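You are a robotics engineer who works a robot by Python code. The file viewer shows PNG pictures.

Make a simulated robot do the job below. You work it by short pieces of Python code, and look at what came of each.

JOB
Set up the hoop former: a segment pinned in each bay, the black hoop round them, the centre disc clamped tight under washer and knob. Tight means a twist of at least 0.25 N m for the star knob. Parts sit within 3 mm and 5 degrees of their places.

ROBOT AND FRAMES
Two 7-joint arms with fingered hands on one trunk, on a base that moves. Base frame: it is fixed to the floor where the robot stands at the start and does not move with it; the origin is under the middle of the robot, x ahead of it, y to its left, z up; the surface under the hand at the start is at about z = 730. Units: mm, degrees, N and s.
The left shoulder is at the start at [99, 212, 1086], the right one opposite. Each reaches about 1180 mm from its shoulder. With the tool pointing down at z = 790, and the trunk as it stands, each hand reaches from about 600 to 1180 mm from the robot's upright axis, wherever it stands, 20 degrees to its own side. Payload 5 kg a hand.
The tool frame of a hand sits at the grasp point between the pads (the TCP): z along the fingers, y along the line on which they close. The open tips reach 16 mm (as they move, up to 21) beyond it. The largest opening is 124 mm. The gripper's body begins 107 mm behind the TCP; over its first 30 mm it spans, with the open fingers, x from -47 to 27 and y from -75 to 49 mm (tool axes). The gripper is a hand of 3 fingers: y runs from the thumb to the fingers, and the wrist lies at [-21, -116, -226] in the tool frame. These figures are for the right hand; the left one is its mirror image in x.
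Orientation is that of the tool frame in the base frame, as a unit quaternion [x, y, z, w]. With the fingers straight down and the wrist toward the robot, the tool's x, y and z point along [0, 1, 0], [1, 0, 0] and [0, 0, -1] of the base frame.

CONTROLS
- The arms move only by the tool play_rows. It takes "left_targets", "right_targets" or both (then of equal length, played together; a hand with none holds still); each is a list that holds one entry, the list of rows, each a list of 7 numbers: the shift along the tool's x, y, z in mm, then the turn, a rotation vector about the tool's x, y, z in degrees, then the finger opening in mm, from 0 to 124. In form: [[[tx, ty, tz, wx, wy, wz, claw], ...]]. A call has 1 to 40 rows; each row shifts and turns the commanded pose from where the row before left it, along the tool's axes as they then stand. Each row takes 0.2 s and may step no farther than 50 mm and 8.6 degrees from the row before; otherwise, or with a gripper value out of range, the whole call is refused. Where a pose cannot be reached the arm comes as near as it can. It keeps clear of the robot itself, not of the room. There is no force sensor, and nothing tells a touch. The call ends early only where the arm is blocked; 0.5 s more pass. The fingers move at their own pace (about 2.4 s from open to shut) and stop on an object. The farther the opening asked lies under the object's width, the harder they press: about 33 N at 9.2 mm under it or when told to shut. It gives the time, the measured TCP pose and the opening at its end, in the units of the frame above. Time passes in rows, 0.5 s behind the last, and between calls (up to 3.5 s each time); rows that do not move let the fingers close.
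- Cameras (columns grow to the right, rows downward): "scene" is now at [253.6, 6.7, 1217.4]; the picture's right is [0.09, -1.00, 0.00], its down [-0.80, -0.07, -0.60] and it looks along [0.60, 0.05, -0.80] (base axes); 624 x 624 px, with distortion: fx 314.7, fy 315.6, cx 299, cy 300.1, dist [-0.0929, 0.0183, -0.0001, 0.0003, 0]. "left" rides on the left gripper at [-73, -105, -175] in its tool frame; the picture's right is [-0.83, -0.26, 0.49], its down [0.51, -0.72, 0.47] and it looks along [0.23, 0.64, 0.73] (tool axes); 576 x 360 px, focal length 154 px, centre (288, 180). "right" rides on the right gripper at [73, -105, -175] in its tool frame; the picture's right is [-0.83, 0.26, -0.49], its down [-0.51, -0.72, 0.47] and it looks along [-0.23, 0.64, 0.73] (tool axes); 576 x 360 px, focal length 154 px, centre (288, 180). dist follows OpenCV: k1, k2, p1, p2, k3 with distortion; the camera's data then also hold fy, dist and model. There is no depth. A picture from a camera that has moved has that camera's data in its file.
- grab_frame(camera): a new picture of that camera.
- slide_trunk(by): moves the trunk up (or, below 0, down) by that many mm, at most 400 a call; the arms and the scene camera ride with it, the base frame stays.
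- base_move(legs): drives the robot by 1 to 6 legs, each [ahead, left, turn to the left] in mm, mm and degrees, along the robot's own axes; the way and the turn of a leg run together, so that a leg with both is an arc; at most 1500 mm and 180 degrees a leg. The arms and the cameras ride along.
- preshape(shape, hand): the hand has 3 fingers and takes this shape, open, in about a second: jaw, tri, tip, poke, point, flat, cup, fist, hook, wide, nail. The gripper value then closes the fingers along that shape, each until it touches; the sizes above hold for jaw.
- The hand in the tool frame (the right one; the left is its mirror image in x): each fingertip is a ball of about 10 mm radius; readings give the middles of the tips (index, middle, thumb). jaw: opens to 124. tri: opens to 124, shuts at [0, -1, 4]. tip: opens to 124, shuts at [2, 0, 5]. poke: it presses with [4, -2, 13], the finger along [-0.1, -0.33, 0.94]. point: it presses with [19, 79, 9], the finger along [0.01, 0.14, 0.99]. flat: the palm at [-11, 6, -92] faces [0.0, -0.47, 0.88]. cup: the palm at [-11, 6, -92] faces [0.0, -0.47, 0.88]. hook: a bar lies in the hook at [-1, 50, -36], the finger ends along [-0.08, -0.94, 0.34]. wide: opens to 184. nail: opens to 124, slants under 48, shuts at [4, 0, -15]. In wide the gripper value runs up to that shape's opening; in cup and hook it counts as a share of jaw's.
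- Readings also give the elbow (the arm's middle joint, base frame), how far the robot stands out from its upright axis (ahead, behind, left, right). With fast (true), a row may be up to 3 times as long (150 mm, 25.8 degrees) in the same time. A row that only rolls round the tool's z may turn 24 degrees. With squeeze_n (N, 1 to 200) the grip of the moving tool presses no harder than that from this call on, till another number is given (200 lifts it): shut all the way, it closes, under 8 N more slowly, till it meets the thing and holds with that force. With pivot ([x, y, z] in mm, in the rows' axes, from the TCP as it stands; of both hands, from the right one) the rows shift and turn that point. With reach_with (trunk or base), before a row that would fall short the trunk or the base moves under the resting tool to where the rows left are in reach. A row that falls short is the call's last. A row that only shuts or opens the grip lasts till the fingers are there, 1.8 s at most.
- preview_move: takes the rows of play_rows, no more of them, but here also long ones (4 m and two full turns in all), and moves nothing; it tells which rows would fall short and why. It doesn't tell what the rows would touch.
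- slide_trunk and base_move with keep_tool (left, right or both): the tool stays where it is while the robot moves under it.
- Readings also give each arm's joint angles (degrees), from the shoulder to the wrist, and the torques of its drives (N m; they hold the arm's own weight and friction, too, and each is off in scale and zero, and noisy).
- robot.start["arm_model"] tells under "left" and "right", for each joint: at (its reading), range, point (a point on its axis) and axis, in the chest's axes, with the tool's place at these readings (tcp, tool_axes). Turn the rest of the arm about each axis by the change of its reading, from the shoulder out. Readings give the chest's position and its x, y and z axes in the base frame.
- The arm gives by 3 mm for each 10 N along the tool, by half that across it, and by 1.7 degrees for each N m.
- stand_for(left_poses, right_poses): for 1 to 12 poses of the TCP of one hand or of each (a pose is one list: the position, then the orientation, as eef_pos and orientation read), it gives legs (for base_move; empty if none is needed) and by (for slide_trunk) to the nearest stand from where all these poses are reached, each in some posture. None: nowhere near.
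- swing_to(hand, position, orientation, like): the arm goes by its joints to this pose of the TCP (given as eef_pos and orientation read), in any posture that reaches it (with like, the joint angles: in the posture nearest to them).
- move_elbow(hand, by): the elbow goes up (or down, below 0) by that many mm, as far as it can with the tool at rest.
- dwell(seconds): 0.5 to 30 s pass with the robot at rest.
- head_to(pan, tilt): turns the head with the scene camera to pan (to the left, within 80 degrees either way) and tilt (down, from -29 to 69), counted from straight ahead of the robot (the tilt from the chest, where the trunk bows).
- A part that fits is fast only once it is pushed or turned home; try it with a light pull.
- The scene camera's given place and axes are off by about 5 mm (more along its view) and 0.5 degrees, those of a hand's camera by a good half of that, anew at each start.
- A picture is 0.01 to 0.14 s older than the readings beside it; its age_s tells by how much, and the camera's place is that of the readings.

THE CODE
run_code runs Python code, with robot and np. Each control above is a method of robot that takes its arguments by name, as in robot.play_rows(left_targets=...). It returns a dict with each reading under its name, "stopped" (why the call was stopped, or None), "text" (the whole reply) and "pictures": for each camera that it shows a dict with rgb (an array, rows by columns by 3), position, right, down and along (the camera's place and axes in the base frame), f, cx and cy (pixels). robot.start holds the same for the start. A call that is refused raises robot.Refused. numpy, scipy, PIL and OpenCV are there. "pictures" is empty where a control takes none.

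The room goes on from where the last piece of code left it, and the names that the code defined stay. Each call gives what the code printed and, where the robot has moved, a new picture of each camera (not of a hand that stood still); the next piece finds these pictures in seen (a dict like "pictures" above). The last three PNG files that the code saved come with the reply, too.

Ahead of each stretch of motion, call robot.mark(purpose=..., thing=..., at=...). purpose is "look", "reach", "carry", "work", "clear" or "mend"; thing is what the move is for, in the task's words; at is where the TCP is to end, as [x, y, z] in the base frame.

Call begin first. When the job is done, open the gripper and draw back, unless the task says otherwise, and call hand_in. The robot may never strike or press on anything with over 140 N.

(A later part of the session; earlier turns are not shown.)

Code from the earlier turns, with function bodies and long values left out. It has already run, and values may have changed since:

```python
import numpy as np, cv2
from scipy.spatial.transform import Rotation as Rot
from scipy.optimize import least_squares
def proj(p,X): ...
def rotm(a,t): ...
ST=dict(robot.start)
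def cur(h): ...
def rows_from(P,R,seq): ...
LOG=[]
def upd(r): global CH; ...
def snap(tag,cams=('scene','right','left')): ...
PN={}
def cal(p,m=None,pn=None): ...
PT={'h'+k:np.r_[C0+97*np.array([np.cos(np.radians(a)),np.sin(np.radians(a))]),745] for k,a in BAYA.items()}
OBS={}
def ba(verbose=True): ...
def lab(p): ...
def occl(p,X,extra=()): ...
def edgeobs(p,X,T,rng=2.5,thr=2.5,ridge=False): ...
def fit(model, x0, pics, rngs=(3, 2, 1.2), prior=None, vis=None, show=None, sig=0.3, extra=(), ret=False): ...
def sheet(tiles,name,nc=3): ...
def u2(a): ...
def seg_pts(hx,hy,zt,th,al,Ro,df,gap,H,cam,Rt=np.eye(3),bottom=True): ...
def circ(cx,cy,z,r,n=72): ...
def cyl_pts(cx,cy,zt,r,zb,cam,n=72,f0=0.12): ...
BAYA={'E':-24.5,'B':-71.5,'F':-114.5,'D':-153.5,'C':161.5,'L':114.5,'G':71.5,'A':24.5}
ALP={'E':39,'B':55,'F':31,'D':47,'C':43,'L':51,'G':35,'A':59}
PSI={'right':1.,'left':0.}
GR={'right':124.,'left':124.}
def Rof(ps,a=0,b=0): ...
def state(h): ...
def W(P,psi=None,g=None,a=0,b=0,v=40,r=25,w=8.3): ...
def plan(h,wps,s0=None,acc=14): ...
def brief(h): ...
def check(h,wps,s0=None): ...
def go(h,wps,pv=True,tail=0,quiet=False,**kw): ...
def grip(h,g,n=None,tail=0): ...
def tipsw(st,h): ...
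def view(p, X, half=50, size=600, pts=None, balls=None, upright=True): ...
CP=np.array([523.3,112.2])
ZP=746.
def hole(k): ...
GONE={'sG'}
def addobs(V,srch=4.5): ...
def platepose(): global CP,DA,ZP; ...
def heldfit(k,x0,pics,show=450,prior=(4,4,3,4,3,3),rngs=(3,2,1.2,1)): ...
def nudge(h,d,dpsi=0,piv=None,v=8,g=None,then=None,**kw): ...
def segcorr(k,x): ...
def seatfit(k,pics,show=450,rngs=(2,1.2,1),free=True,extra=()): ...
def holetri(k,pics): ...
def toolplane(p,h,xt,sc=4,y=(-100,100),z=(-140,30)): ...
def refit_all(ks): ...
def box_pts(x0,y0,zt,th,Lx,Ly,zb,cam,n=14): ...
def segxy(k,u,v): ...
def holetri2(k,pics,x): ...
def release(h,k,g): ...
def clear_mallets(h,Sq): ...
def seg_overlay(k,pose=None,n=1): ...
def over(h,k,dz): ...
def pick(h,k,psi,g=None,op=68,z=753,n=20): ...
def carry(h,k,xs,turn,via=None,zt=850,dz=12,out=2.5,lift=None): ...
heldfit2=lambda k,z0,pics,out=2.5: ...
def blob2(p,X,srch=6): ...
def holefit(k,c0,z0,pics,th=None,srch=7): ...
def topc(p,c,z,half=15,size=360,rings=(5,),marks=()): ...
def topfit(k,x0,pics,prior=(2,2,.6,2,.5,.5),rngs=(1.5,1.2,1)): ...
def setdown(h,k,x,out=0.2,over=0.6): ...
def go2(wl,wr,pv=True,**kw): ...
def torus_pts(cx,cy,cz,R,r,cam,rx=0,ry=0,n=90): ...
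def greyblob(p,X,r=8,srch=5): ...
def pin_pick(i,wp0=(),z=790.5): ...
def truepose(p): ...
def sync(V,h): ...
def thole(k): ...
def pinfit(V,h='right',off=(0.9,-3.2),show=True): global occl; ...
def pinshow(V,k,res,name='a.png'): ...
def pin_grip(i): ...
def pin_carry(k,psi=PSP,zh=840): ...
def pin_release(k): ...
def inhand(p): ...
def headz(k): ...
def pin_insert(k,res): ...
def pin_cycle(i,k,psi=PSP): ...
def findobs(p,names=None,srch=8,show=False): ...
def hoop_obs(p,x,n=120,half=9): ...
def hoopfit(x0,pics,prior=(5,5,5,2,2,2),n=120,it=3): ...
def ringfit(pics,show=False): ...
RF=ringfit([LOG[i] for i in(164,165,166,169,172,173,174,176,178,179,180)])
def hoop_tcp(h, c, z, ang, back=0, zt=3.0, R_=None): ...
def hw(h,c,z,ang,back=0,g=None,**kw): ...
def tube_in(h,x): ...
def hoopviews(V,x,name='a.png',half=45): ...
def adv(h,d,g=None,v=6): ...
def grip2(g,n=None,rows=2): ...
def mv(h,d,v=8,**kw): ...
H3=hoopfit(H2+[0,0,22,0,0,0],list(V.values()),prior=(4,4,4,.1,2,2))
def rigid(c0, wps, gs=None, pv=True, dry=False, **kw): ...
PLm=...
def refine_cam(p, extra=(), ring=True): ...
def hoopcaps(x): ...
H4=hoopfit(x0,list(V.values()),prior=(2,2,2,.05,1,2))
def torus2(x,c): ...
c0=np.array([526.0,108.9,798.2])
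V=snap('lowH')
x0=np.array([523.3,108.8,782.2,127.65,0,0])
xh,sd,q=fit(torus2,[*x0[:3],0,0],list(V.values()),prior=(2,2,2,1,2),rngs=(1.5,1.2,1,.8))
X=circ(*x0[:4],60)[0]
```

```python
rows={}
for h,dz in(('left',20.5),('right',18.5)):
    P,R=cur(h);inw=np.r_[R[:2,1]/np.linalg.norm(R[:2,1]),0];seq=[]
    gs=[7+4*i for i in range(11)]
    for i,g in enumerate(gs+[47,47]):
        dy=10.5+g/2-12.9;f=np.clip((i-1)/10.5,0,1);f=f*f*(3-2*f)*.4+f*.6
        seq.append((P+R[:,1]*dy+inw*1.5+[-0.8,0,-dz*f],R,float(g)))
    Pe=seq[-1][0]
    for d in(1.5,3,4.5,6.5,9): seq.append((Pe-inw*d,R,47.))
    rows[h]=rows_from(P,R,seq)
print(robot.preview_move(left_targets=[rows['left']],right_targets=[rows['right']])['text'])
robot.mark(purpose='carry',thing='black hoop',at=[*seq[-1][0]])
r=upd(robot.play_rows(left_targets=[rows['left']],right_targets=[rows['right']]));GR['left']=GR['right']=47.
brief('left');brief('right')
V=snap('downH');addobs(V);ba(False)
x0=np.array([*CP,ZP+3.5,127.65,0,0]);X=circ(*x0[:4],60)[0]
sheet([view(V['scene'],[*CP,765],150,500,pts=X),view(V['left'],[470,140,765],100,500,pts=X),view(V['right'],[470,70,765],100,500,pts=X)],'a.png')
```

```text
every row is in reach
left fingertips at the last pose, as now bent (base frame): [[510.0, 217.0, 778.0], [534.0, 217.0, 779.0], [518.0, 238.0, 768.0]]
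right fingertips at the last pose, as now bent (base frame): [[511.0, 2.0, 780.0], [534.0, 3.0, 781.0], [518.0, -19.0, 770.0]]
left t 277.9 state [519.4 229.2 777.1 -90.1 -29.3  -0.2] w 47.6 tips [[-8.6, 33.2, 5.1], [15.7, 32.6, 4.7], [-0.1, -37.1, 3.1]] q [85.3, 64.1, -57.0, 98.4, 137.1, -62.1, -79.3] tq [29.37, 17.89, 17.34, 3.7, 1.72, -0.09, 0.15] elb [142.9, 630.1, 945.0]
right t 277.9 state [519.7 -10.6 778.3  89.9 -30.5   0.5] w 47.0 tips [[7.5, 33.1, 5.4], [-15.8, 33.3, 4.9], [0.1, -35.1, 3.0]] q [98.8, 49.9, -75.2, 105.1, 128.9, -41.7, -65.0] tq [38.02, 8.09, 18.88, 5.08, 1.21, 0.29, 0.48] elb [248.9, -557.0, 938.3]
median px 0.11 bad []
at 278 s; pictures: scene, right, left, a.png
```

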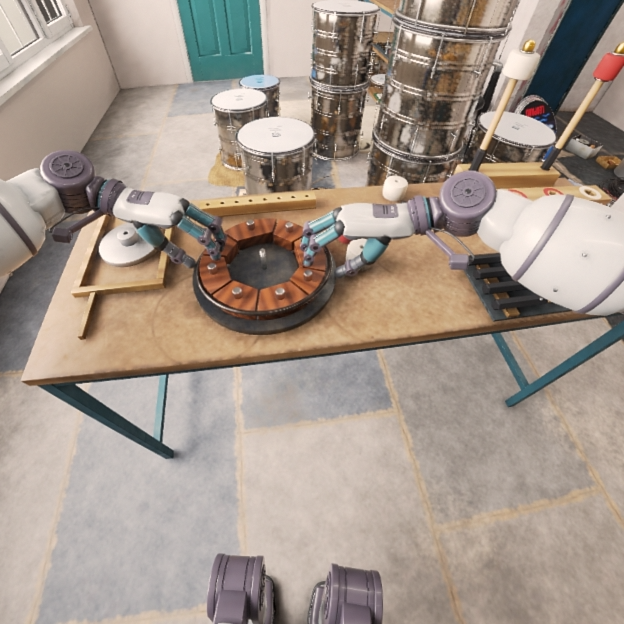

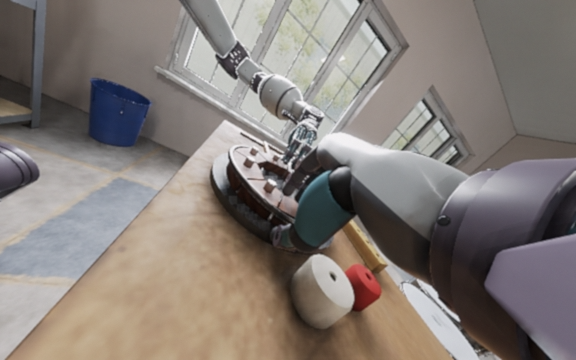

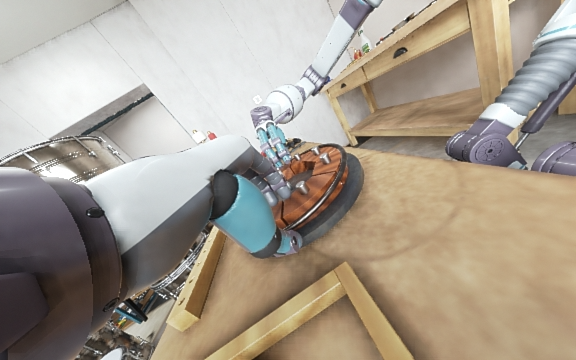

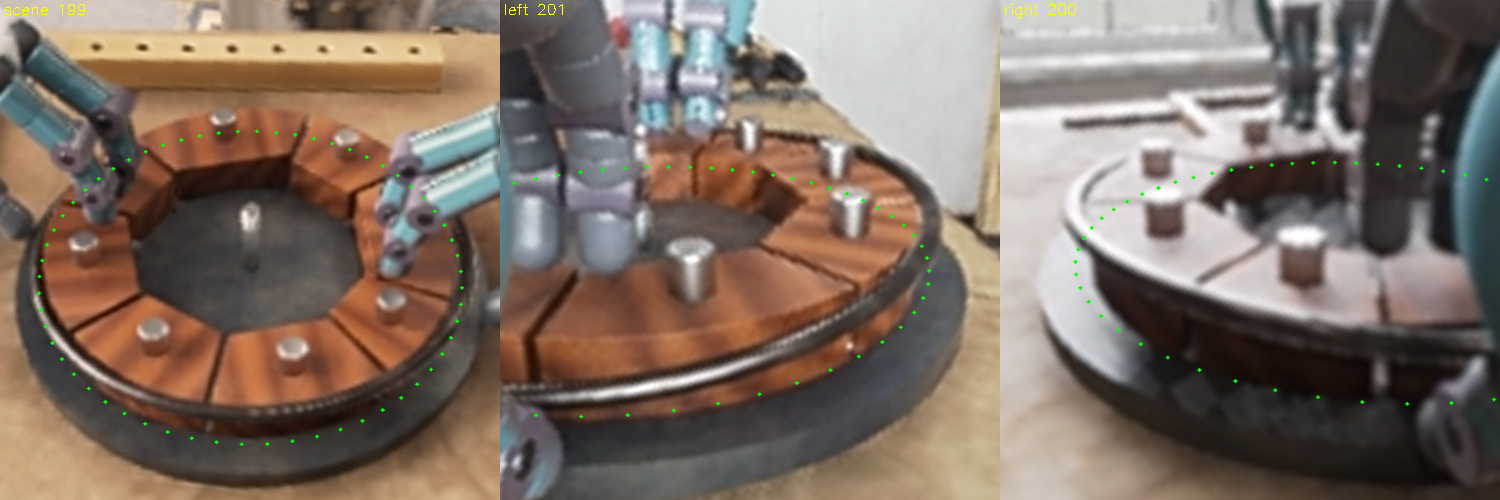

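```python
for p in V.values(): refine_cam(p,ring=False)
sync(V,'right');sync(V,'left')
def torus3(x,c):
    X,T,v=torus_pts(*x[:3],127.65,4.2,c,x[3],x[4],n=120);d=X-c;tt=(ZP+28.3-c[2])/d[:,2];hit=c[:2]+d[:,:2]*tt[:,None]
    far=((X[:,:2]-CP)*(c[:2]-CP)).sum(1)<127*127*.9
    return X,T,~(far&(X[:,2]<ZP+28.3)&(np.linalg.norm(hit-CP,axis=1)<124))
best=None
for rx,ry,z in((-3,4,764),(-3.5,4.2,764.5),(-2.5,4.5,763),(-4,3.5,765)):
    xh,sd,q=fit(torus3,[*CP,z,rx,ry],list(V.values()),prior=(2,2,3,2,2),rngs=(3,2,1.2,1));print(xh,q)
    if best is None or q[0]*q[1]>best[0]: best=(q[0]*q[1],xh)
xh=best[1];X=circ(0,0,0,127.65,24)[0]@Rot.from_rotvec([xh[3],xh[4],0],degrees=True).as_matrix().T+xh[:3]
print([(int(a),round(z,1),round(float(np.linalg.norm(p-CP)),1)) for a,z,p in zip(np.arange(24)*15,X[:,2],X[:,:2])])
X=circ(0,0,0,127.65,60)[0]@Rot.from_rotvec([xh[3],xh[4],0],degrees=True).as_matrix().T+xh[:3]
sheet([view(V['scene'],[*CP,765],150,500,pts=X),view(V['left'],[440,120,765],75,500,pts=X),view(V['right'],[440,60,765],70,500,pts=X)],'a.png')
```

```text
sync right [518.4  -9.3 778.1] [-1.3  1.3 -0.2] n 3
 sync left [519.4 227.9 777.3] [-0.  -1.3  0.2] n 0
[524.8 108.3 762.6  -2.4   5.7] (247, 0.69)
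[524.8 108.4 762.7  -2.4   5.6] (249, 0.69)
[524.8 108.3 762.6  -2.5   5.7] (248, 0.7)
[524.7 107.7 760.5  -3.2   6.6] (234, 0.63)
[(0, np.float64(750.0), 128.6), (15, np.float64(749.0), 128.3), (30, np.float64(749.0), 128.0), (45, np.float64(749.8), 127.7), (60, np.float64(751.6), 127.4), (75, np.float64(754.1), 127.2), (90, np.float64(757.2), 126.9), (105, np.float64(760.6), 126.6), (120, np.float64(764.2), 126.3), (135, np.float64(767.7), 126.0), (150, np.float64(770.8), 125.7), (165, np.float64(773.4), 125.5), (180, np.float64(775.2), 125.4), (195, np.float64(776.2), 125.6), (210, np.float64(776.3), 125.9), (225, np.float64(775.4), 126.3), (240, np.float64(773.7), 126.9), (255, np.float64(771.2), 127.6), (270, np.float64(768.1), 128.2), (285, np.float64(764.6), 128.7), (300, np.float64(761.1), 129.0), (315, np.float64(757.6), 129.1), (330, np.float64(754.4), 129.1), (345, np.float64(751.9), 128.9)]
at 278 s; pictures: a.png
```

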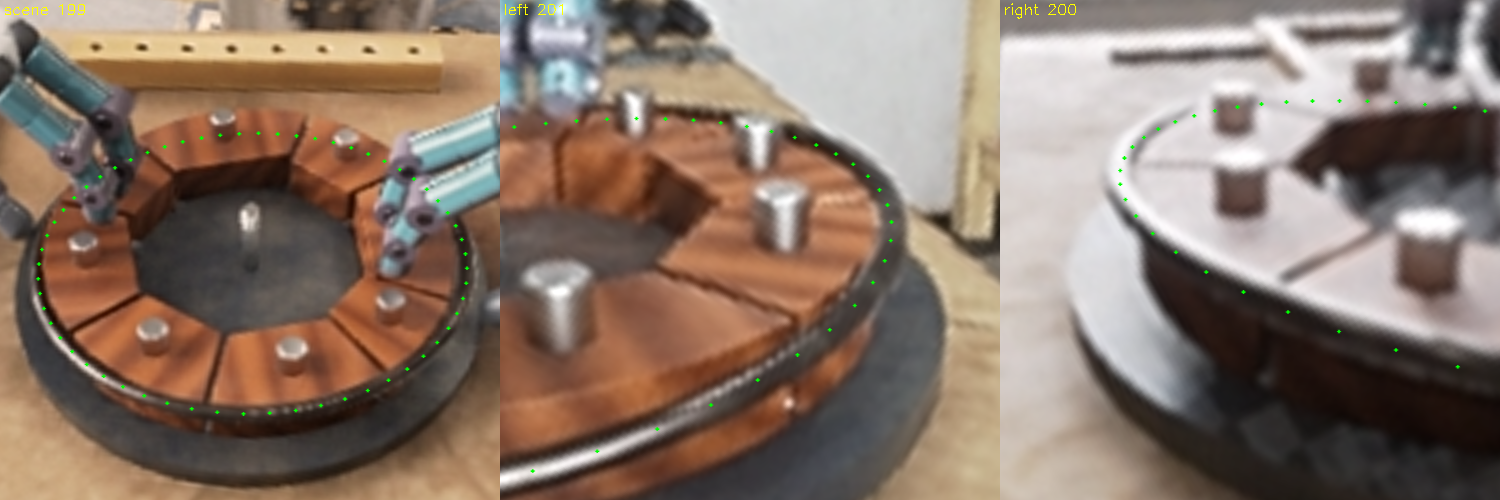

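```python
s=state('right');P,R=cur('right');fi=R@np.array(ST['right_fingertips'][0]);print(fi)
def at_index(r,ang,z): return np.r_[CP+r*u2(ang),z]-fi
kw=dict(a=s[4],b=s[5])
robot.mark(purpose='mend',thing='black hoop',at=[*at_index(123,-142,785.3)])
tq0=np.array(ST['right_joint torques'])
go('right',[W(s[:3]+[0,-4,24],v=15,r=10,**kw),W(at_index(118.5,-142,812),v=22,r=8,**kw),W(at_index(118.5,-142,794),v=8,r=2,**kw),W(at_index(123,-142,785.3),v=3,**kw)])
print(np.array(ST['right_joint torques'])-tq0)
V=snap('pressH');addobs(V);ba(False);sync(V,'right');print(tipsw(ST,'right'))
X=circ(*CP,ZP+3.5,127.65,60)[0]
sheet([view(V['scene'],[*CP,765],150,500,pts=X),view(V['left'],[440,120,765],85,500,pts=X),view(V['right'],[440,60,765],70,500,pts=X)],'a.png')
```

```text
[-7.5 31.3 12.2]
right t 280.6 state [434.    0.8 775.   89.8 -30.6   0.6] w 46.7 tips [[8.2, 34.5, 4.2], [-15.8, 33.3, 4.9], [-0.2, -35.2, 4.5]] q [97.9, 55.0, -78.8, 117.8, 123.2, -33.7, -59.1] tq [31.78, 9.72, 16.22, 6.93, 0.97, 0.11, 0.21] elb [217.0, -587.7, 949.3]
[-6.2  1.6 -2.7  1.8 -0.2 -0.2 -0.3]
median px 0.11 bad []
 sync right [433.3   2.  775.4] [-0.7  1.2  0.4] n 2
[[425.2  33.8 789.4]
 [449.2  33.2 788. ]
 [433.4 -26.  753.6]]
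at 281 s; pictures: scene, right, a.png
```

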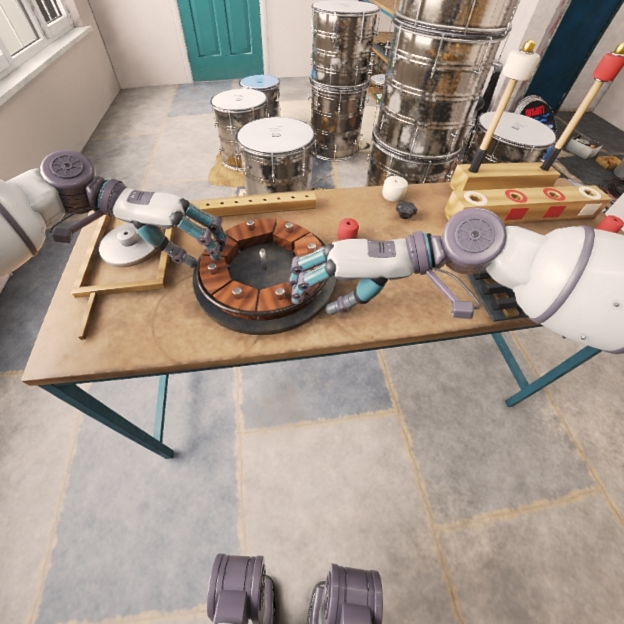

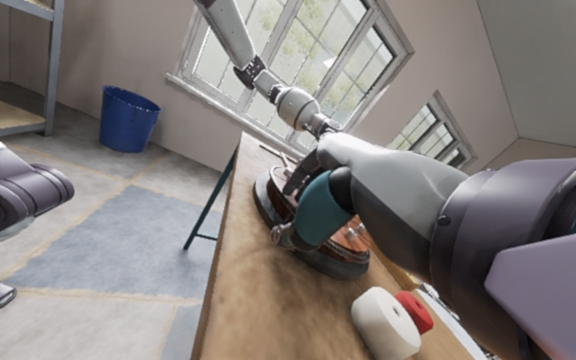

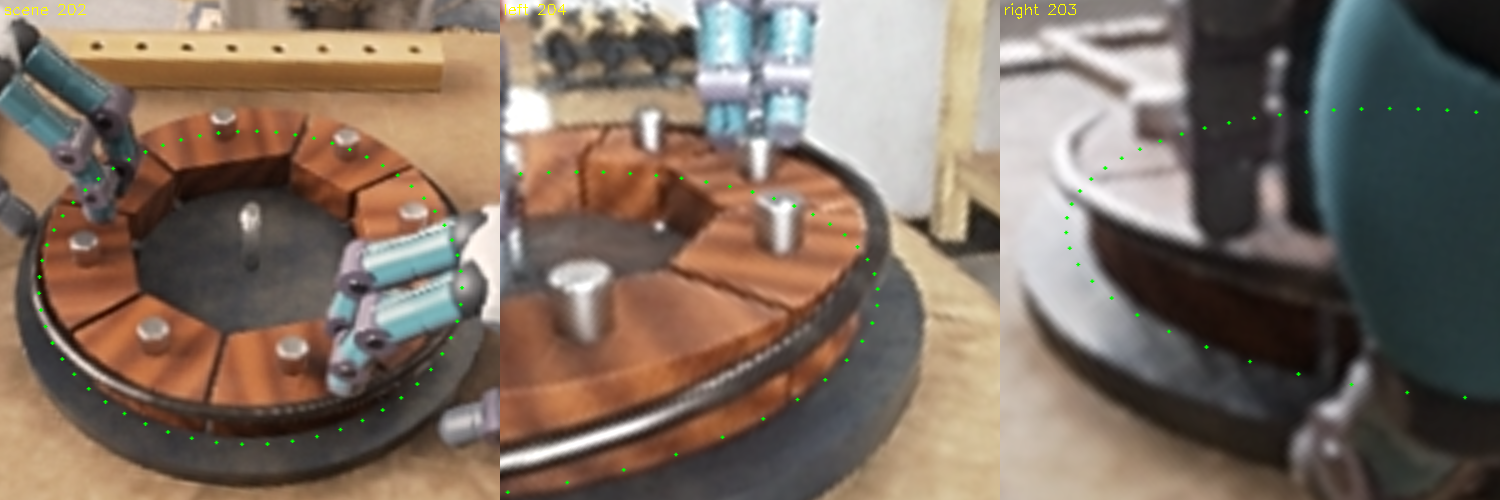

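```python
for p in V.values(): refine_cam(p,ring=False)
sync(V,'right');print(tipsw(ST,'right'))
def bright(im,g=.6): return (255*(im/255.)**g).astype(np.uint8)
sheet([bright(view(LOG[i],[425,70,772],60,500)) for i in(199,202)]+[bright(view(LOG[203],[425,40,775],40,500))]+[bright(view(LOG[i],[425,100,772],60,500)) for i in(201,204)]+[bright(view(LOG[200],[425,40,775],50,500))],'a.png')
```

```text
sync right [433.3   1.9 775.4] [-0.  -0.1 -0. ] n 2
[[425.1  33.7 789.4]
 [449.1  33.1 788. ]
 [433.3 -26.1 753.6]]
at 281 s; pictures: a.png
```

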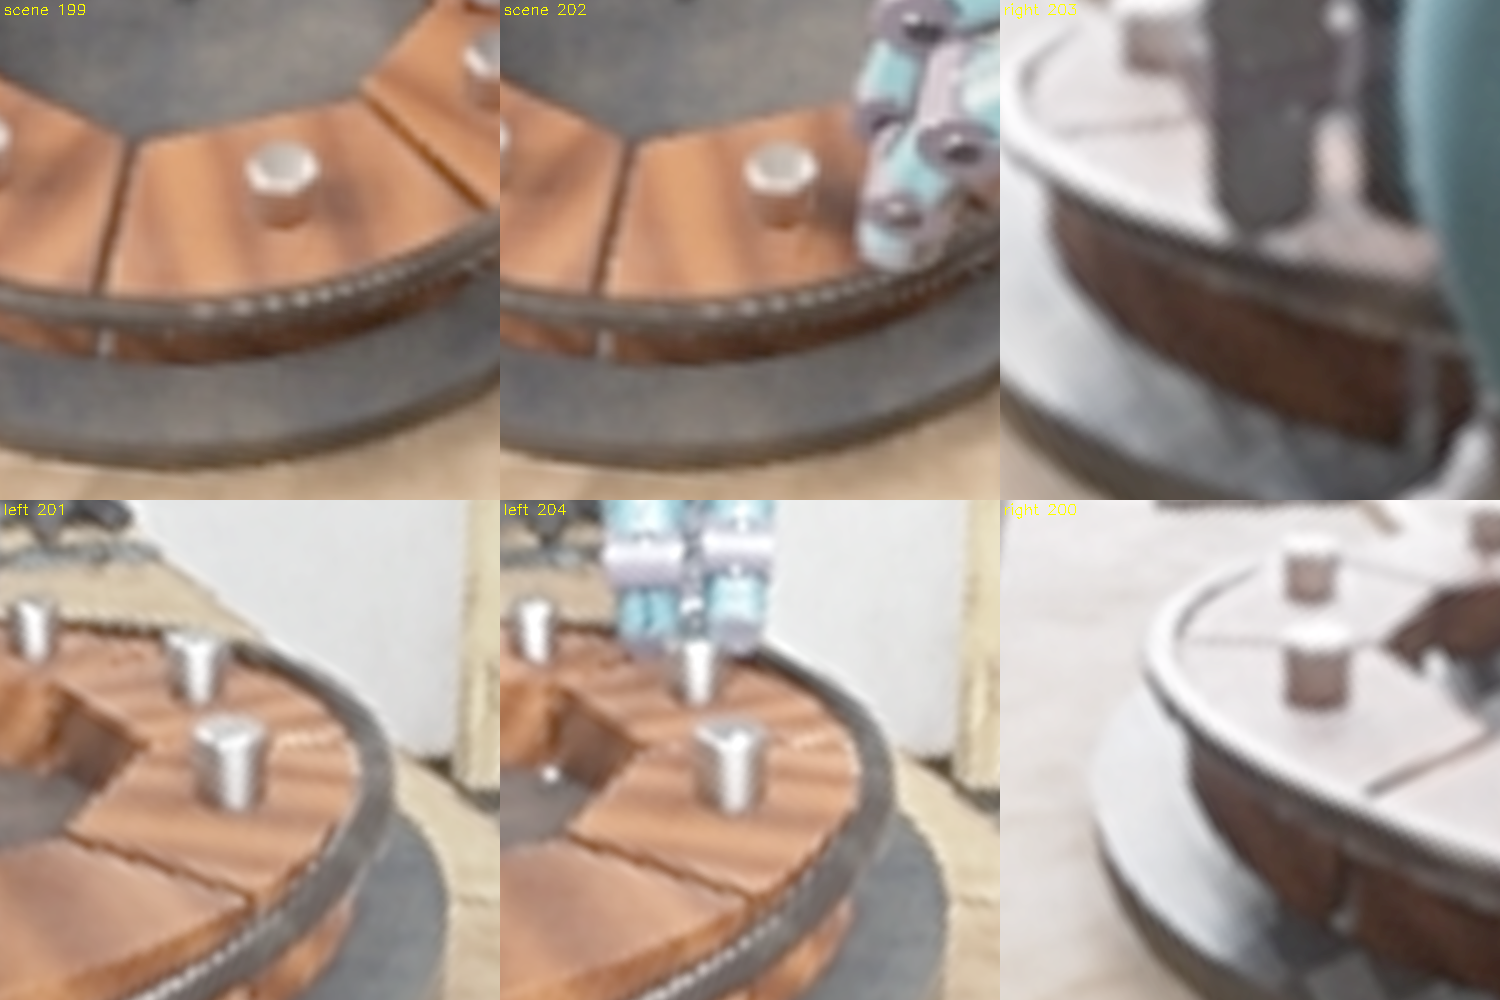

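```python
def vray(p,X,half,size,px):
    q=cal(p);X=np.array(X,float);d=X-q['position'];d/=np.linalg.norm(d);r=np.cross(d,[0,0,1.]);r/=np.linalg.norm(r);dn=np.cross(d,r)
    G=X+(px[0]-size/2)*2*half/size*r+(px[1]-size/2)*2*half/size*dn;v=G-q['position'];return q['position'],v/np.linalg.norm(v)
picks=[vray(LOG[199],[425,70,772],60,500,p) for p in((20,304),(100,314),(200,314),(300,302),(400,273),(480,238))]
picks+=[vray(LOG[201],[425,100,772],60,500,p) for p in((375,280),(350,215),(290,168),(225,140),(335,375),(262,438),(175,481))]
picks+=[vray(LOG[200],[425,40,775],50,500,p) for p in((162,150),(200,85),(215,225),(300,281),(400,326),(490,356))]
picks+=[vray(LOG[201],[470,140,765],100,500,p) for p in((60,397),(160,388),(260,360))]
picks+=[vray(LOG[199],[*CP,765],150,500,p) for p in((36,265),(60,335),(470,262),(440,345))]
def ringX(x,n=2000): return circ(0,0,0,x[5],n)[0]@Rot.from_rotvec([x[3],x[4],0],degrees=True).as_matrix().T+x[:3]
def f(x):
    X=ringX(x);o=[]
    for c,v in picks:
        D=np.cross(X-c,v);i=np.linalg.norm(D,axis=1).argmin();T=X[(i+1)%2000]-X[i-1];n=np.cross(T,v);o.append((X[i]-c)@n/np.linalg.norm(n))
    return np.r_[o,(x[5]-127.65)/.5]
s_=least_squares(f,[524,109,764,-3.3,4.8,127.65],loss='soft_l1',f_scale=.7);print(s_.x,s_.fun)
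X=ringX(s_.x,24);print([(int(a),float(round(z,1)),round(float(np.linalg.norm(p-CP)),1)) for a,z,p in zip(np.arange(24)*15,X[:,2],X[:,:2])],ZP)
```

```text
[524.6 107.2 765.7  -4.1   4.6 127.8] [ 0.8  0.6  0.4  0.8  0.7  1.  -0.4 -1.  -0.7  0.4 -0.2 -1.2 -3.3 -0.6  4.9 -1.5 -0.7 -0.4 -0.5  0.2  1.1  0.7  2.6 -0.9 -0.2  3.   0.4]
[(0, 755.4, 128.8), (15, 753.4, 128.2), (30, 752.2, 127.5), (45, 751.9, 126.9), (60, 752.6, 126.4), (75, 754.1, 126.0), (90, 756.5, 125.8), (105, 759.4, 125.7), (120, 762.8, 125.6), (135, 766.4, 125.6), (150, 769.9, 125.7), (165, 773.2, 125.8), (180, 775.9, 126.1), (195, 777.9, 126.4), (210, 779.1, 126.8), (225, 779.4, 127.4), (240, 778.7, 128.0), (255, 777.2, 128.7), (270, 774.9, 129.3), (285, 771.9, 129.7), (300, 768.5, 130.0), (315, 764.9, 130.0), (330, 761.4, 129.8), (345, 758.2, 129.4)] 747.9027284824647
at 281 s; pictures: none, as the robot has not moved
```

```python
s=state('right');B_=-20.;Rn=Rof(s[3],s[4],B_);fi=Rn@np.array([8.2,33.3,5.2]);fm=Rn@np.array([-15.8,33.3,4.9]);ft=Rn@np.array([0,-35.2,3.]);print(fi,fm-fi,ft-fi)
kw=dict(a=s[4],b=B_)
wp=[W(s[:3]+[0,0,9],v=6,r=3,a=s[4],b=s[5]),W(at_index(127.5,-140,800),v=8,r=3,**kw)]
print(check('right',wp+[W(at_index(131,-140,770),**kw)]))
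robot.mark(purpose='mend',thing='black hoop',at=[*at_index(128,-140,783)])
go('right',wp,quiet=True);tq0=np.array(ST['right_joint torques'])
V=snap('preP');addobs(V);ba(False);refine_cam(V['right'],ring=False);sync(V,'right');print(tipsw(ST,'right'),at_index(127.5,-140,800)+fi)
go('right',[W(at_index(127.5,-140,794),v=4,r=1,**kw),W(at_index(128,-140,783),v=3,**kw)])
print(np.array(ST['right_joint torques'])-tq0)
V=snap('pressH2');addobs(V);ba(False);refine_cam(V['right'],ring=False);sync(V,'right');print(tipsw(ST,'right'))
X=circ(*CP,ZP+3.5,127.65,60)[0]
sheet([view(V['scene'],[*CP,765],150,500,pts=X),view(V['left'],[440,120,765],85,500,pts=X),bright(view(V['right'],[440,60,765],70,500,pts=X))],'a.png')
```

```text
[-5.8 32.6 10.3] [22.4 -4.4  7.3] [  6.7 -61.5 -30.6]
every row is in reach
median px 0.11 bad []
 sync right [432.   -5.7 789.5] [ 1.1 -0.1  0.7] n 2
[[425.7  27.  799.2]
 [448.7  22.5 807. ]
 [433.5 -33.9 768.1]] [425.5  26.9 800. ]
right t 283.8 state [428.9  -7.8 772.   89.5 -30.5 -20.2] w 45.9 tips [[8.9, 33.0, 5.4], [-15.8, 33.3, 4.9], [-0.2, -35.2, 4.5]] q [104.0, 61.0, -91.7, 129.3, 80.3, -11.0, -31.1] tq [29.31, 9.15, 17.64, 7.55, 0.36, 1.26, 0.43] elb [192.5, -610.1, 986.0]
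[-0.2  0.8  2.   0.1 -0.1  0.  -0.1]
median px 0.11 bad []
 sync right [430.6  -6.3 771.9] [ 1.7  1.5 -0.1] n 2
[[424.4  26.3 781.6]
 [447.4  21.8 789.5]
 [432.  -34.5 750.5]]
at 284 s; pictures: scene, right, a.png
```

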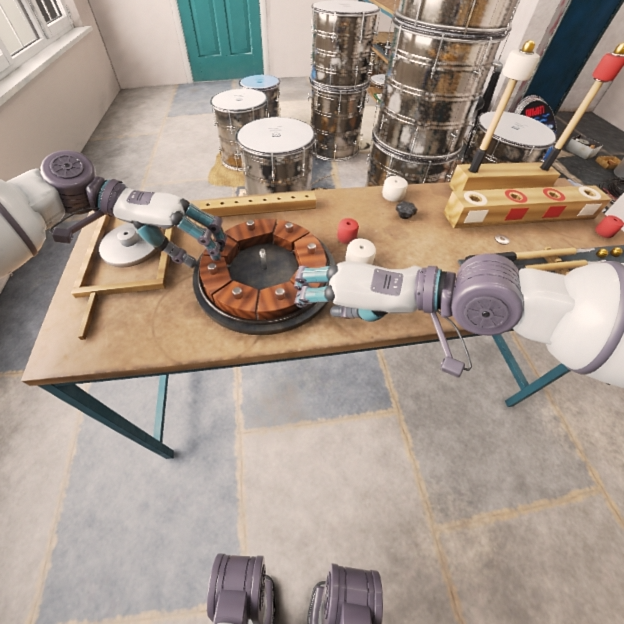

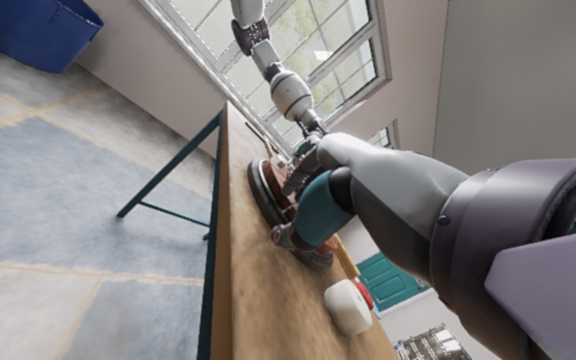

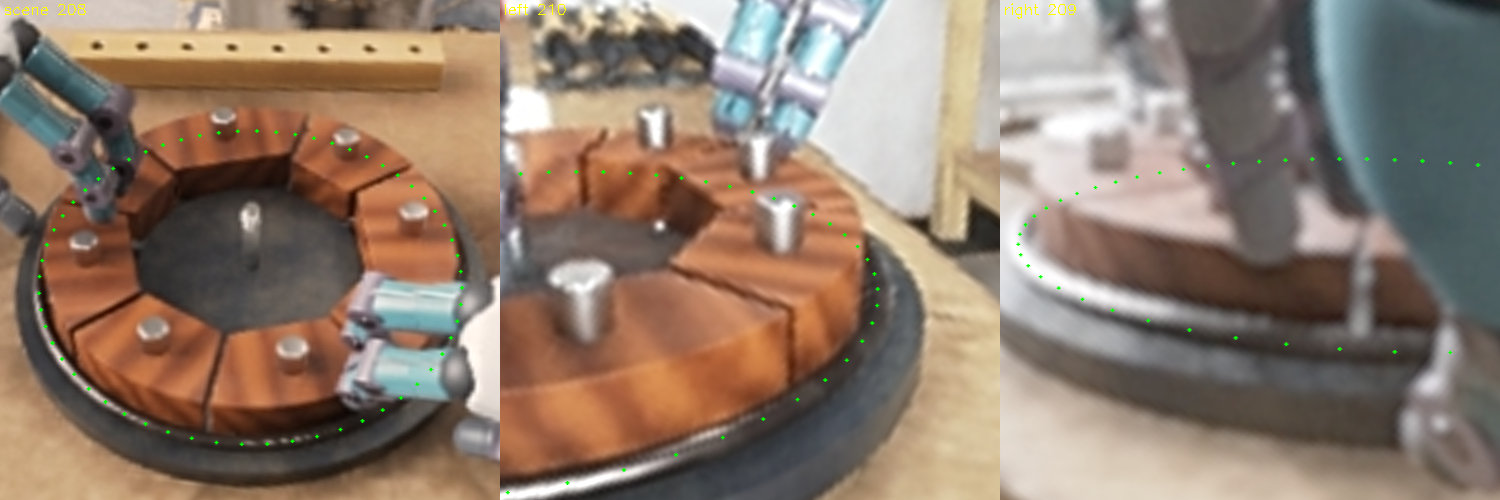

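```python
DC=PT['disc'][:2]+[.2,-.4];sl,sr=state('left'),state('right');WA=np.array([683,-421.])
print(DC,PT['disc'])
robot.mark(purpose='reach',thing='centre disc',at=[*DC,764])
go2([W(sl[:3]+[0,3,50],a=sl[4],v=20,r=25),W([DC[0]-4,DC[1]-40,845],-90,62,r=20),W([DC[0]-4,DC[1],815],v=20)],
    [W(sr[:3]+[-2,-4,55],a=sr[4],b=sr[5],v=20,r=25),W([640,-330,860],100,80,r=40),W([*WA,835],103,v=25)])
V=snap('hoverDisc');addobs(V);ba(False)
for c in('scene','left'): print(refine_cam(V[c],ring=True))
sync(V,'left');sync(V,'right')
hub,sd,q=fit(lambda x,c:cyl_pts(*x,c,n=30,f0=.2),[*DC,767.3,19.7,747],[V['scene'],V['left'],LOG[79],LOG[166],LOG[180]],show=400,rngs=(2,1.2,1));print('hub',hub,sd,q)
dsc,sd,q=fit(lambda x,c:cyl_pts(*x,c,f0=.2),[*DC,745.5,68.6,733],[V['scene'],V['left'],LOG[79],LOG[166],LOG[180]],rngs=(2,1.2,1));print('disc',dsc,sd,q)
X=circ(*CP,ZP+3.5,127.65,60)[0]
sheet([view(V['scene'],[*CP,765],150,520,pts=X),view(V['left'],[*CP,765],150,520),view(V['right'],[*WA,733],35,520)],'a.png')
```

```text
[584.2 423.4] [584.  423.8 767.5]
left t 287.8 state [578.  422.9 813.9 -89.5  -0.1  -0.1] w 60.9 tips [[-9.6, 40.2, 5.9], [15.9, 41.9, 4.8], [0.3, -42.2, 3.7]] q [102.6, 65.2, -62.1, 84.7, 115.1, -84.1, -73.0] tq [33.07, 12.12, 16.59, 1.89, 1.11, -0.12, 0.08] elb [169.5, 629.9, 1005.3]
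right t 287.8 state [ 684.5 -420.9  832.8  103.4   -0.2    0.1] w 80.9 tips [[9.1, 48.7, 5.7], [-15.6, 50.2, 4.4], [-0.2, -50.5, 3.5]] q [119.8, 48.5, -80.7, 56.1, 121.2, -94.9, -94.2] tq [47.04, 4.39, 14.24, 3.33, 1.42, -0.64, 0.3] elb [291.5, -546.9, 1051.1]
median px 0.11 bad []
260
238
 sync left [578.4 422.9 814.8] [0.4 0.  0.9] n 2
 sync right [ 685.9 -420.9  832.5] [ 1.4  0.  -0.3] n 2
hub [584.3 424.7 766.4  19.7 746.1] [0.1 0.1 0.2 0.1 0.2] (122, 0.89)
disc [583.8 424.2 744.9  68.7 733.2] [0.1 0.1 0.1 0.  0.2] (389, 0.86)
at 288 s; pictures: scene, right, left, a.png
```

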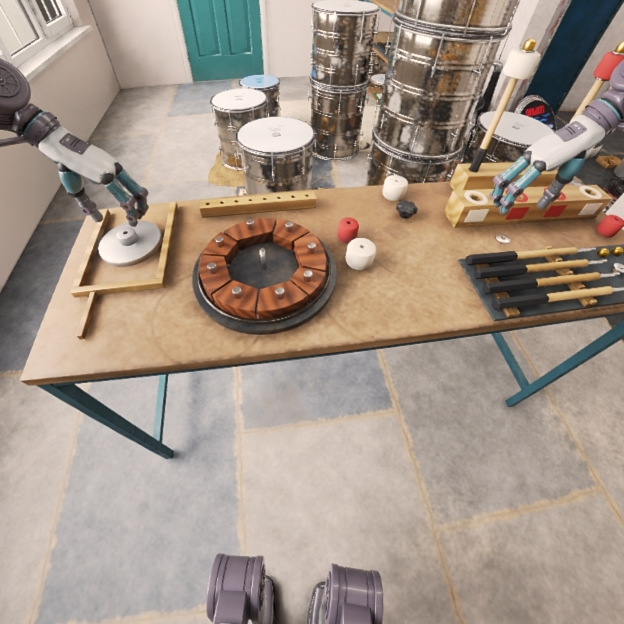

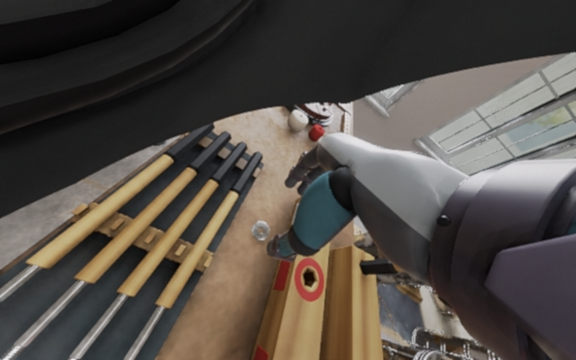

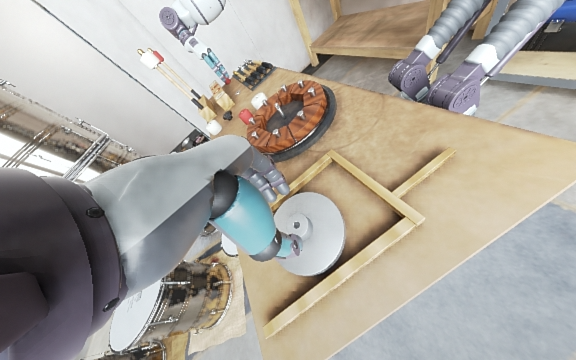

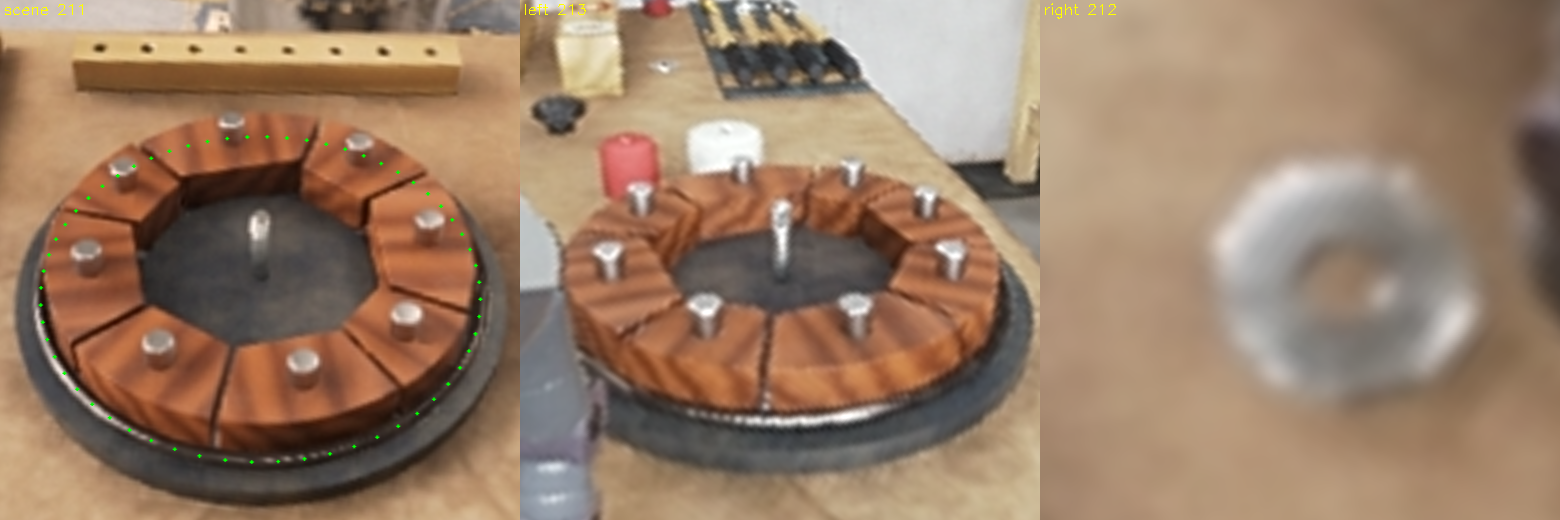

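```python
def stud_m(x,c):
    z=np.linspace(756,792,12);X=np.c_[np.full(12,x[0]),np.full(12,x[1]),z];T=np.tile([0,0,1.],(12,1));N=np.cross(T,c-X);N/=np.linalg.norm(N,axis=1,keepdims=True)
    Xt,Tt,Ut=circ(x[0],x[1],x[3],x[2]-.5,16);far=((c-Xt)*Ut).sum(1)<-0.25*np.linalg.norm((c-Xt)[:,:2],axis=1)
    return np.vstack([X+x[2]*N,X-x[2]*N,Xt]),np.vstack([T,T,Tt]),np.r_[np.ones(24,bool),far]
pics=[LOG[i] for i in(0,7,13,15,61,63,65,79,81,95,114,118,120,122,126,164,170,180,182,211,213)]
SD,sd,q=fit(stud_m,[*CP,5,799],pics,prior=(2,2,1,4),rngs=(2,1.2,1),show=250);print('stud',SD,sd,q);sheet(fit.tiles[:12],'a.png',6)
DC=np.array([584.0,424.3]);GONE.add('disc')
robot.mark(purpose='reach',thing='centre disc',at=[*DC,763.5])
go('left',[W([DC[0]-3.5,DC[1],790],-90,56,v=15,r=5),W([DC[0]-3.5,DC[1],763.5],v=10)],quiet=True)
grip('left',10,32,tail=1)
V=snap('gripDisc',('scene','left'));addobs(V);ba(False)
for c in V: refine_cam(V[c])
sync(V,'left')
def disc_m(x,c):
    R=Rot.from_rotvec([x[3],x[4],0],degrees=True).as_matrix();cl=R.T@(c-x[:3])
    X1,T1,v1=cyl_pts(0,0,0,68.6,-12.2,cl,n=90,f0=.25);X2,T2,v2=cyl_pts(0,0,21.5,19.7,1,cl,n=24,f0=.25)
    return np.vstack([X1,X2])@R.T+x[:3],np.vstack([T1,T2])@R.T,np.r_[v1,v2]
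xd,sd,q=fit(disc_m,[*DC,745,0,0],list(V.values()),prior=(3,3,.5,.3,.3),show=400);print(xd,sd,q);sheet(fit.tiles,'b.png')
```

```text
stud [523.2 108.7   4.7 800.6] [0.  0.  0.  0.1] (543, 0.76)
left t 290.7 state [580.8 424.4 763.2 -90.1   0.    0. ] w 28.1 tips [[-8.0, 23.0, 4.6], [16.2, 22.8, 5.4], [0.2, -26.9, 3.2]] q [99.1, 64.4, -63.4, 83.2, 114.4, -80.7, -76.6] tq [33.8, 13.09, 17.42, 3.31, 1.53, 0.14, 0.16] elb [168.1, 631.2, 990.8]
median px 0.11 bad []
 sync left [579.8 424.2 763.6] [-1.  -0.2  0.4] n 0
[583.6 424.5 745.1  -0.1  -0.1] [0.1 0.1 0.1 0.1 0.1] (168, 0.93)
at 291 s; pictures: scene, left, a.png, b.png
```

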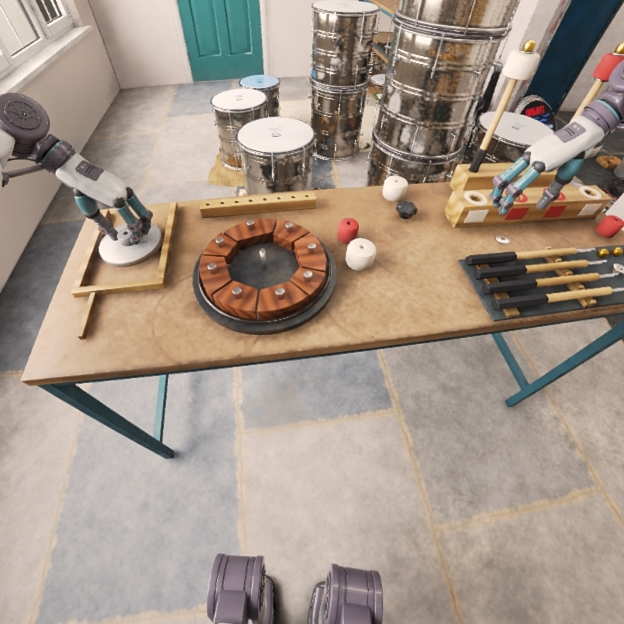

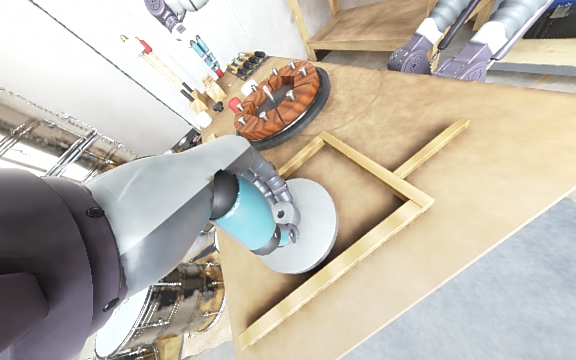

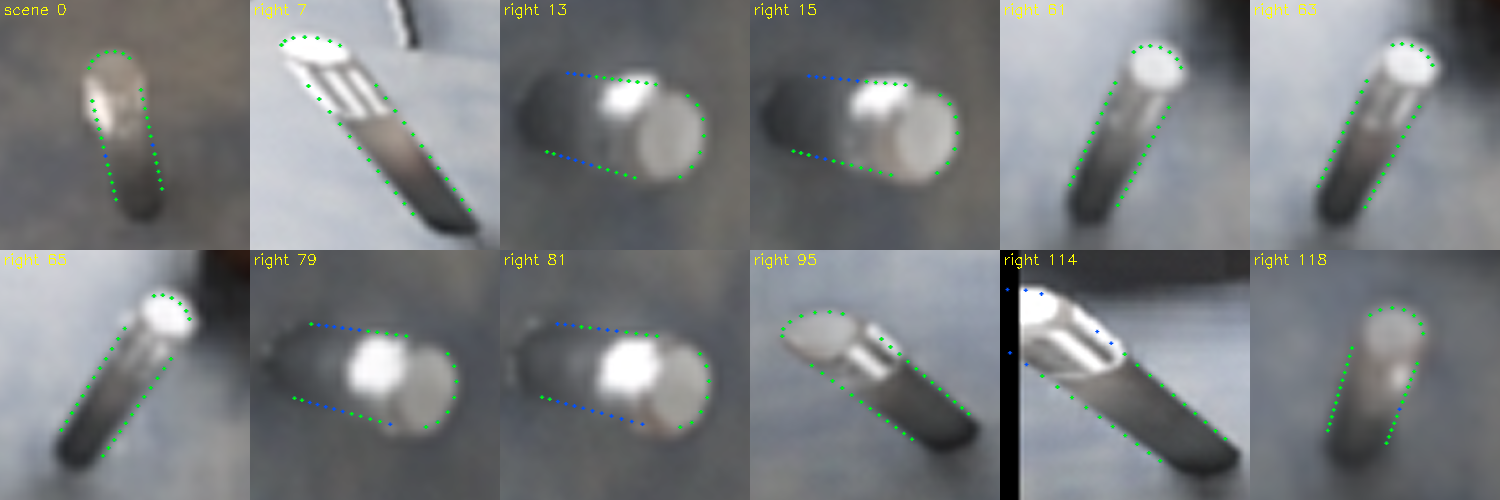

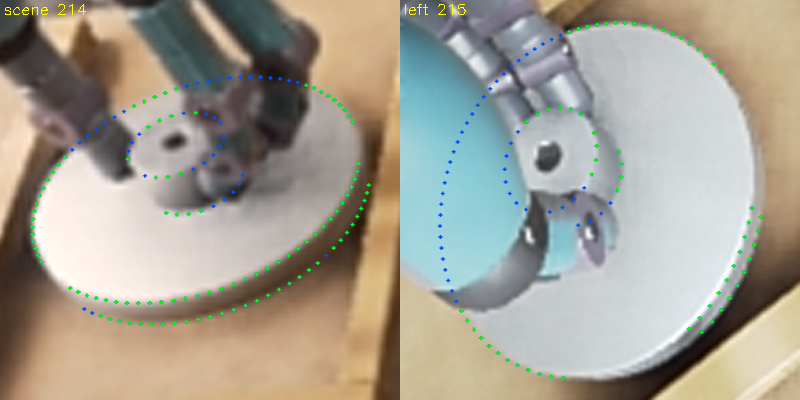

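```python
s=state('left');SXY=np.array([523.2,108.7]);off=s[:2]-xd[:2];zoff=s[2]-xd[2];tq0=np.array(ST['left_joint torques'])
robot.mark(purpose='carry',thing='centre disc',at=[*(SXY+off),783.5])
go('left',[W([*s[:2],s[2]+30],v=10,r=3),W([*s[:2],856],v=18,r=30),W([*(SXY+off),856],v=30,r=14),W([*(SXY+off),840.5],v=8)],tail=1)
V=snap('overDisc',('scene','left'));addobs(V);ba(False)
def disccaps(x): return [(np.r_[x[:2]+r*u2(a),x[2]-7],np.r_[x[:2]+r*u2(a+30),x[2]-7],14) for r in(20,42,60) for a in range(0,360,30)]
def discmeas(V):
    x0=np.r_[state('left')[:2]-off,state('left')[2]-zoff,0,0]
    for c in V: print(c,refine_cam(V[c],disccaps(x0)),end=' ')
    sync(V,'left');x0=np.r_[state('left')[:2]-off,state('left')[2]-zoff,0,0]
    x,sd,q=fit(disc_m,x0,list(V.values()),prior=(3,3,3,3,3),show=450);R=Rot.from_rotvec([x[3],x[4],0],degrees=True).as_matrix();b=x[:3]-13.7*R[:,2]
    print('disc',x,sd,q,'kin',x0[:3],'bottom centre off',b[:2]-SXY,'z',round(b[2],1));sheet(fit.tiles,'a.png');return x,b
x,b=discmeas(V)
```

```text
left t 294.8 state [520.6 108.6 838.9 -90.1  -0.   -0.1] w 27.7 tips [[-8.0, 23.0, 4.6], [15.4, 23.8, 5.2], [0.2, -26.9, 3.2]] q [106.4, 50.8, -67.1, 109.1, 102.0, -70.5, -36.6] tq [38.49, 6.07, 20.37, 2.77, 1.37, 1.24, 0.07] elb [264.4, 558.3, 987.9]
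median px 0.11 bad []
scene 208 left 166  sync left [520.8 108.4 839.8] [ 0.2 -0.2  0.9] n 3
disc [524.6 108.7 820.6   0.5   0.3] [0.1 0.1 0.1 0.2 0.1] (173, 0.94) kin [524.6 108.7 821.2] bottom centre off [1.3 0.1] z 806.9
at 295 s; pictures: scene, left, a.png
```

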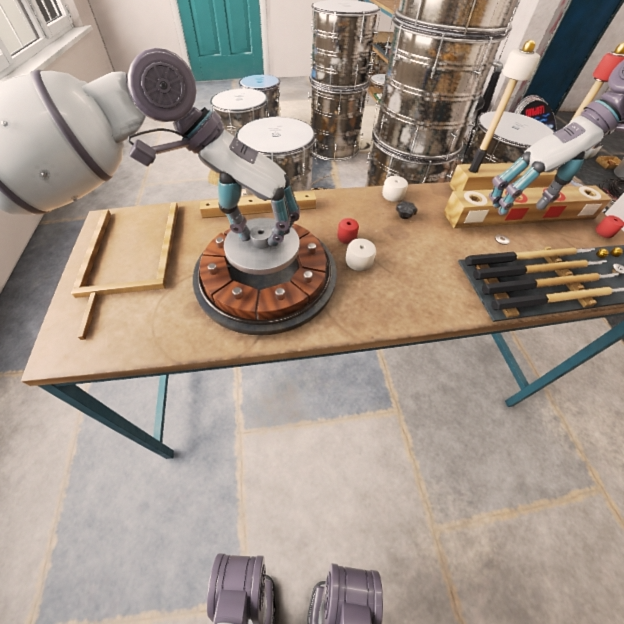

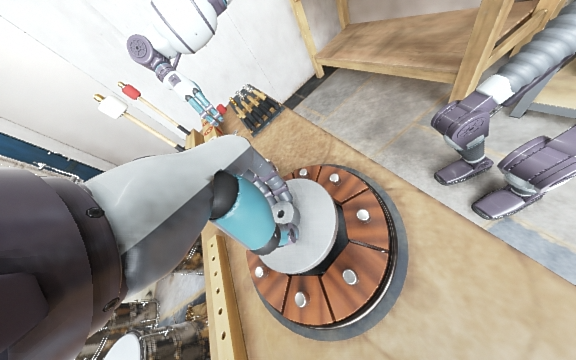

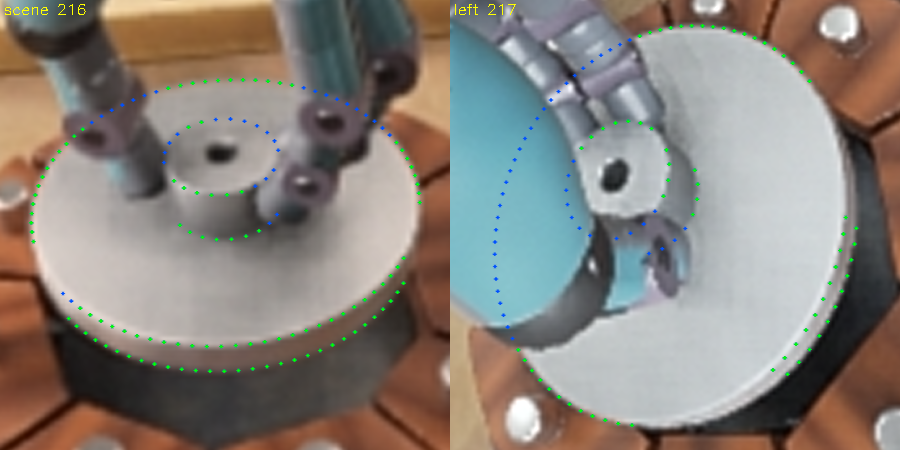

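```python
tq0=np.array(ST['left_joint torques']);z0=state('left')[2]
nudge('left',np.r_[SXY-b[:2],-3.5],v=3,then=np.array([0,0,-13.]));print(np.array(ST['left_joint torques'])-tq0)
V=snap('onStud',('scene','left'));addobs(V);ba(False);x,b=discmeas(V)
```

```text
left t 296.4 state [521.3 107.8 822.7 -90.    0.   -0.1] w 26.9 tips [[-10.2, 22.4, 5.1], [15.4, 23.8, 5.2], [0.6, -26.6, 3.2]] q [105.0, 50.8, -67.4, 109.1, 101.0, -69.5, -37.2] tq [38.85, 5.89, 20.73, 2.37, 1.06, 1.32, -0.02] elb [262.3, 559.5, 980.2]
[ 0.4 -0.2  0.4 -0.4 -0.3  0.1 -0.1]
median px 0.11 bad []
scene 210 left 161  sync left [520.  108.5 822.7] [-1.3  0.7 -0. ] n 3
disc [523.6 108.8 803.8   0.6   1.4] [0.1 0.1 0.1 0.2 0.1] (166, 0.93) kin [523.8 108.8 804.1] bottom centre off [0.1 0.3] z 790.1
at 296 s; pictures: scene, left, a.png
```

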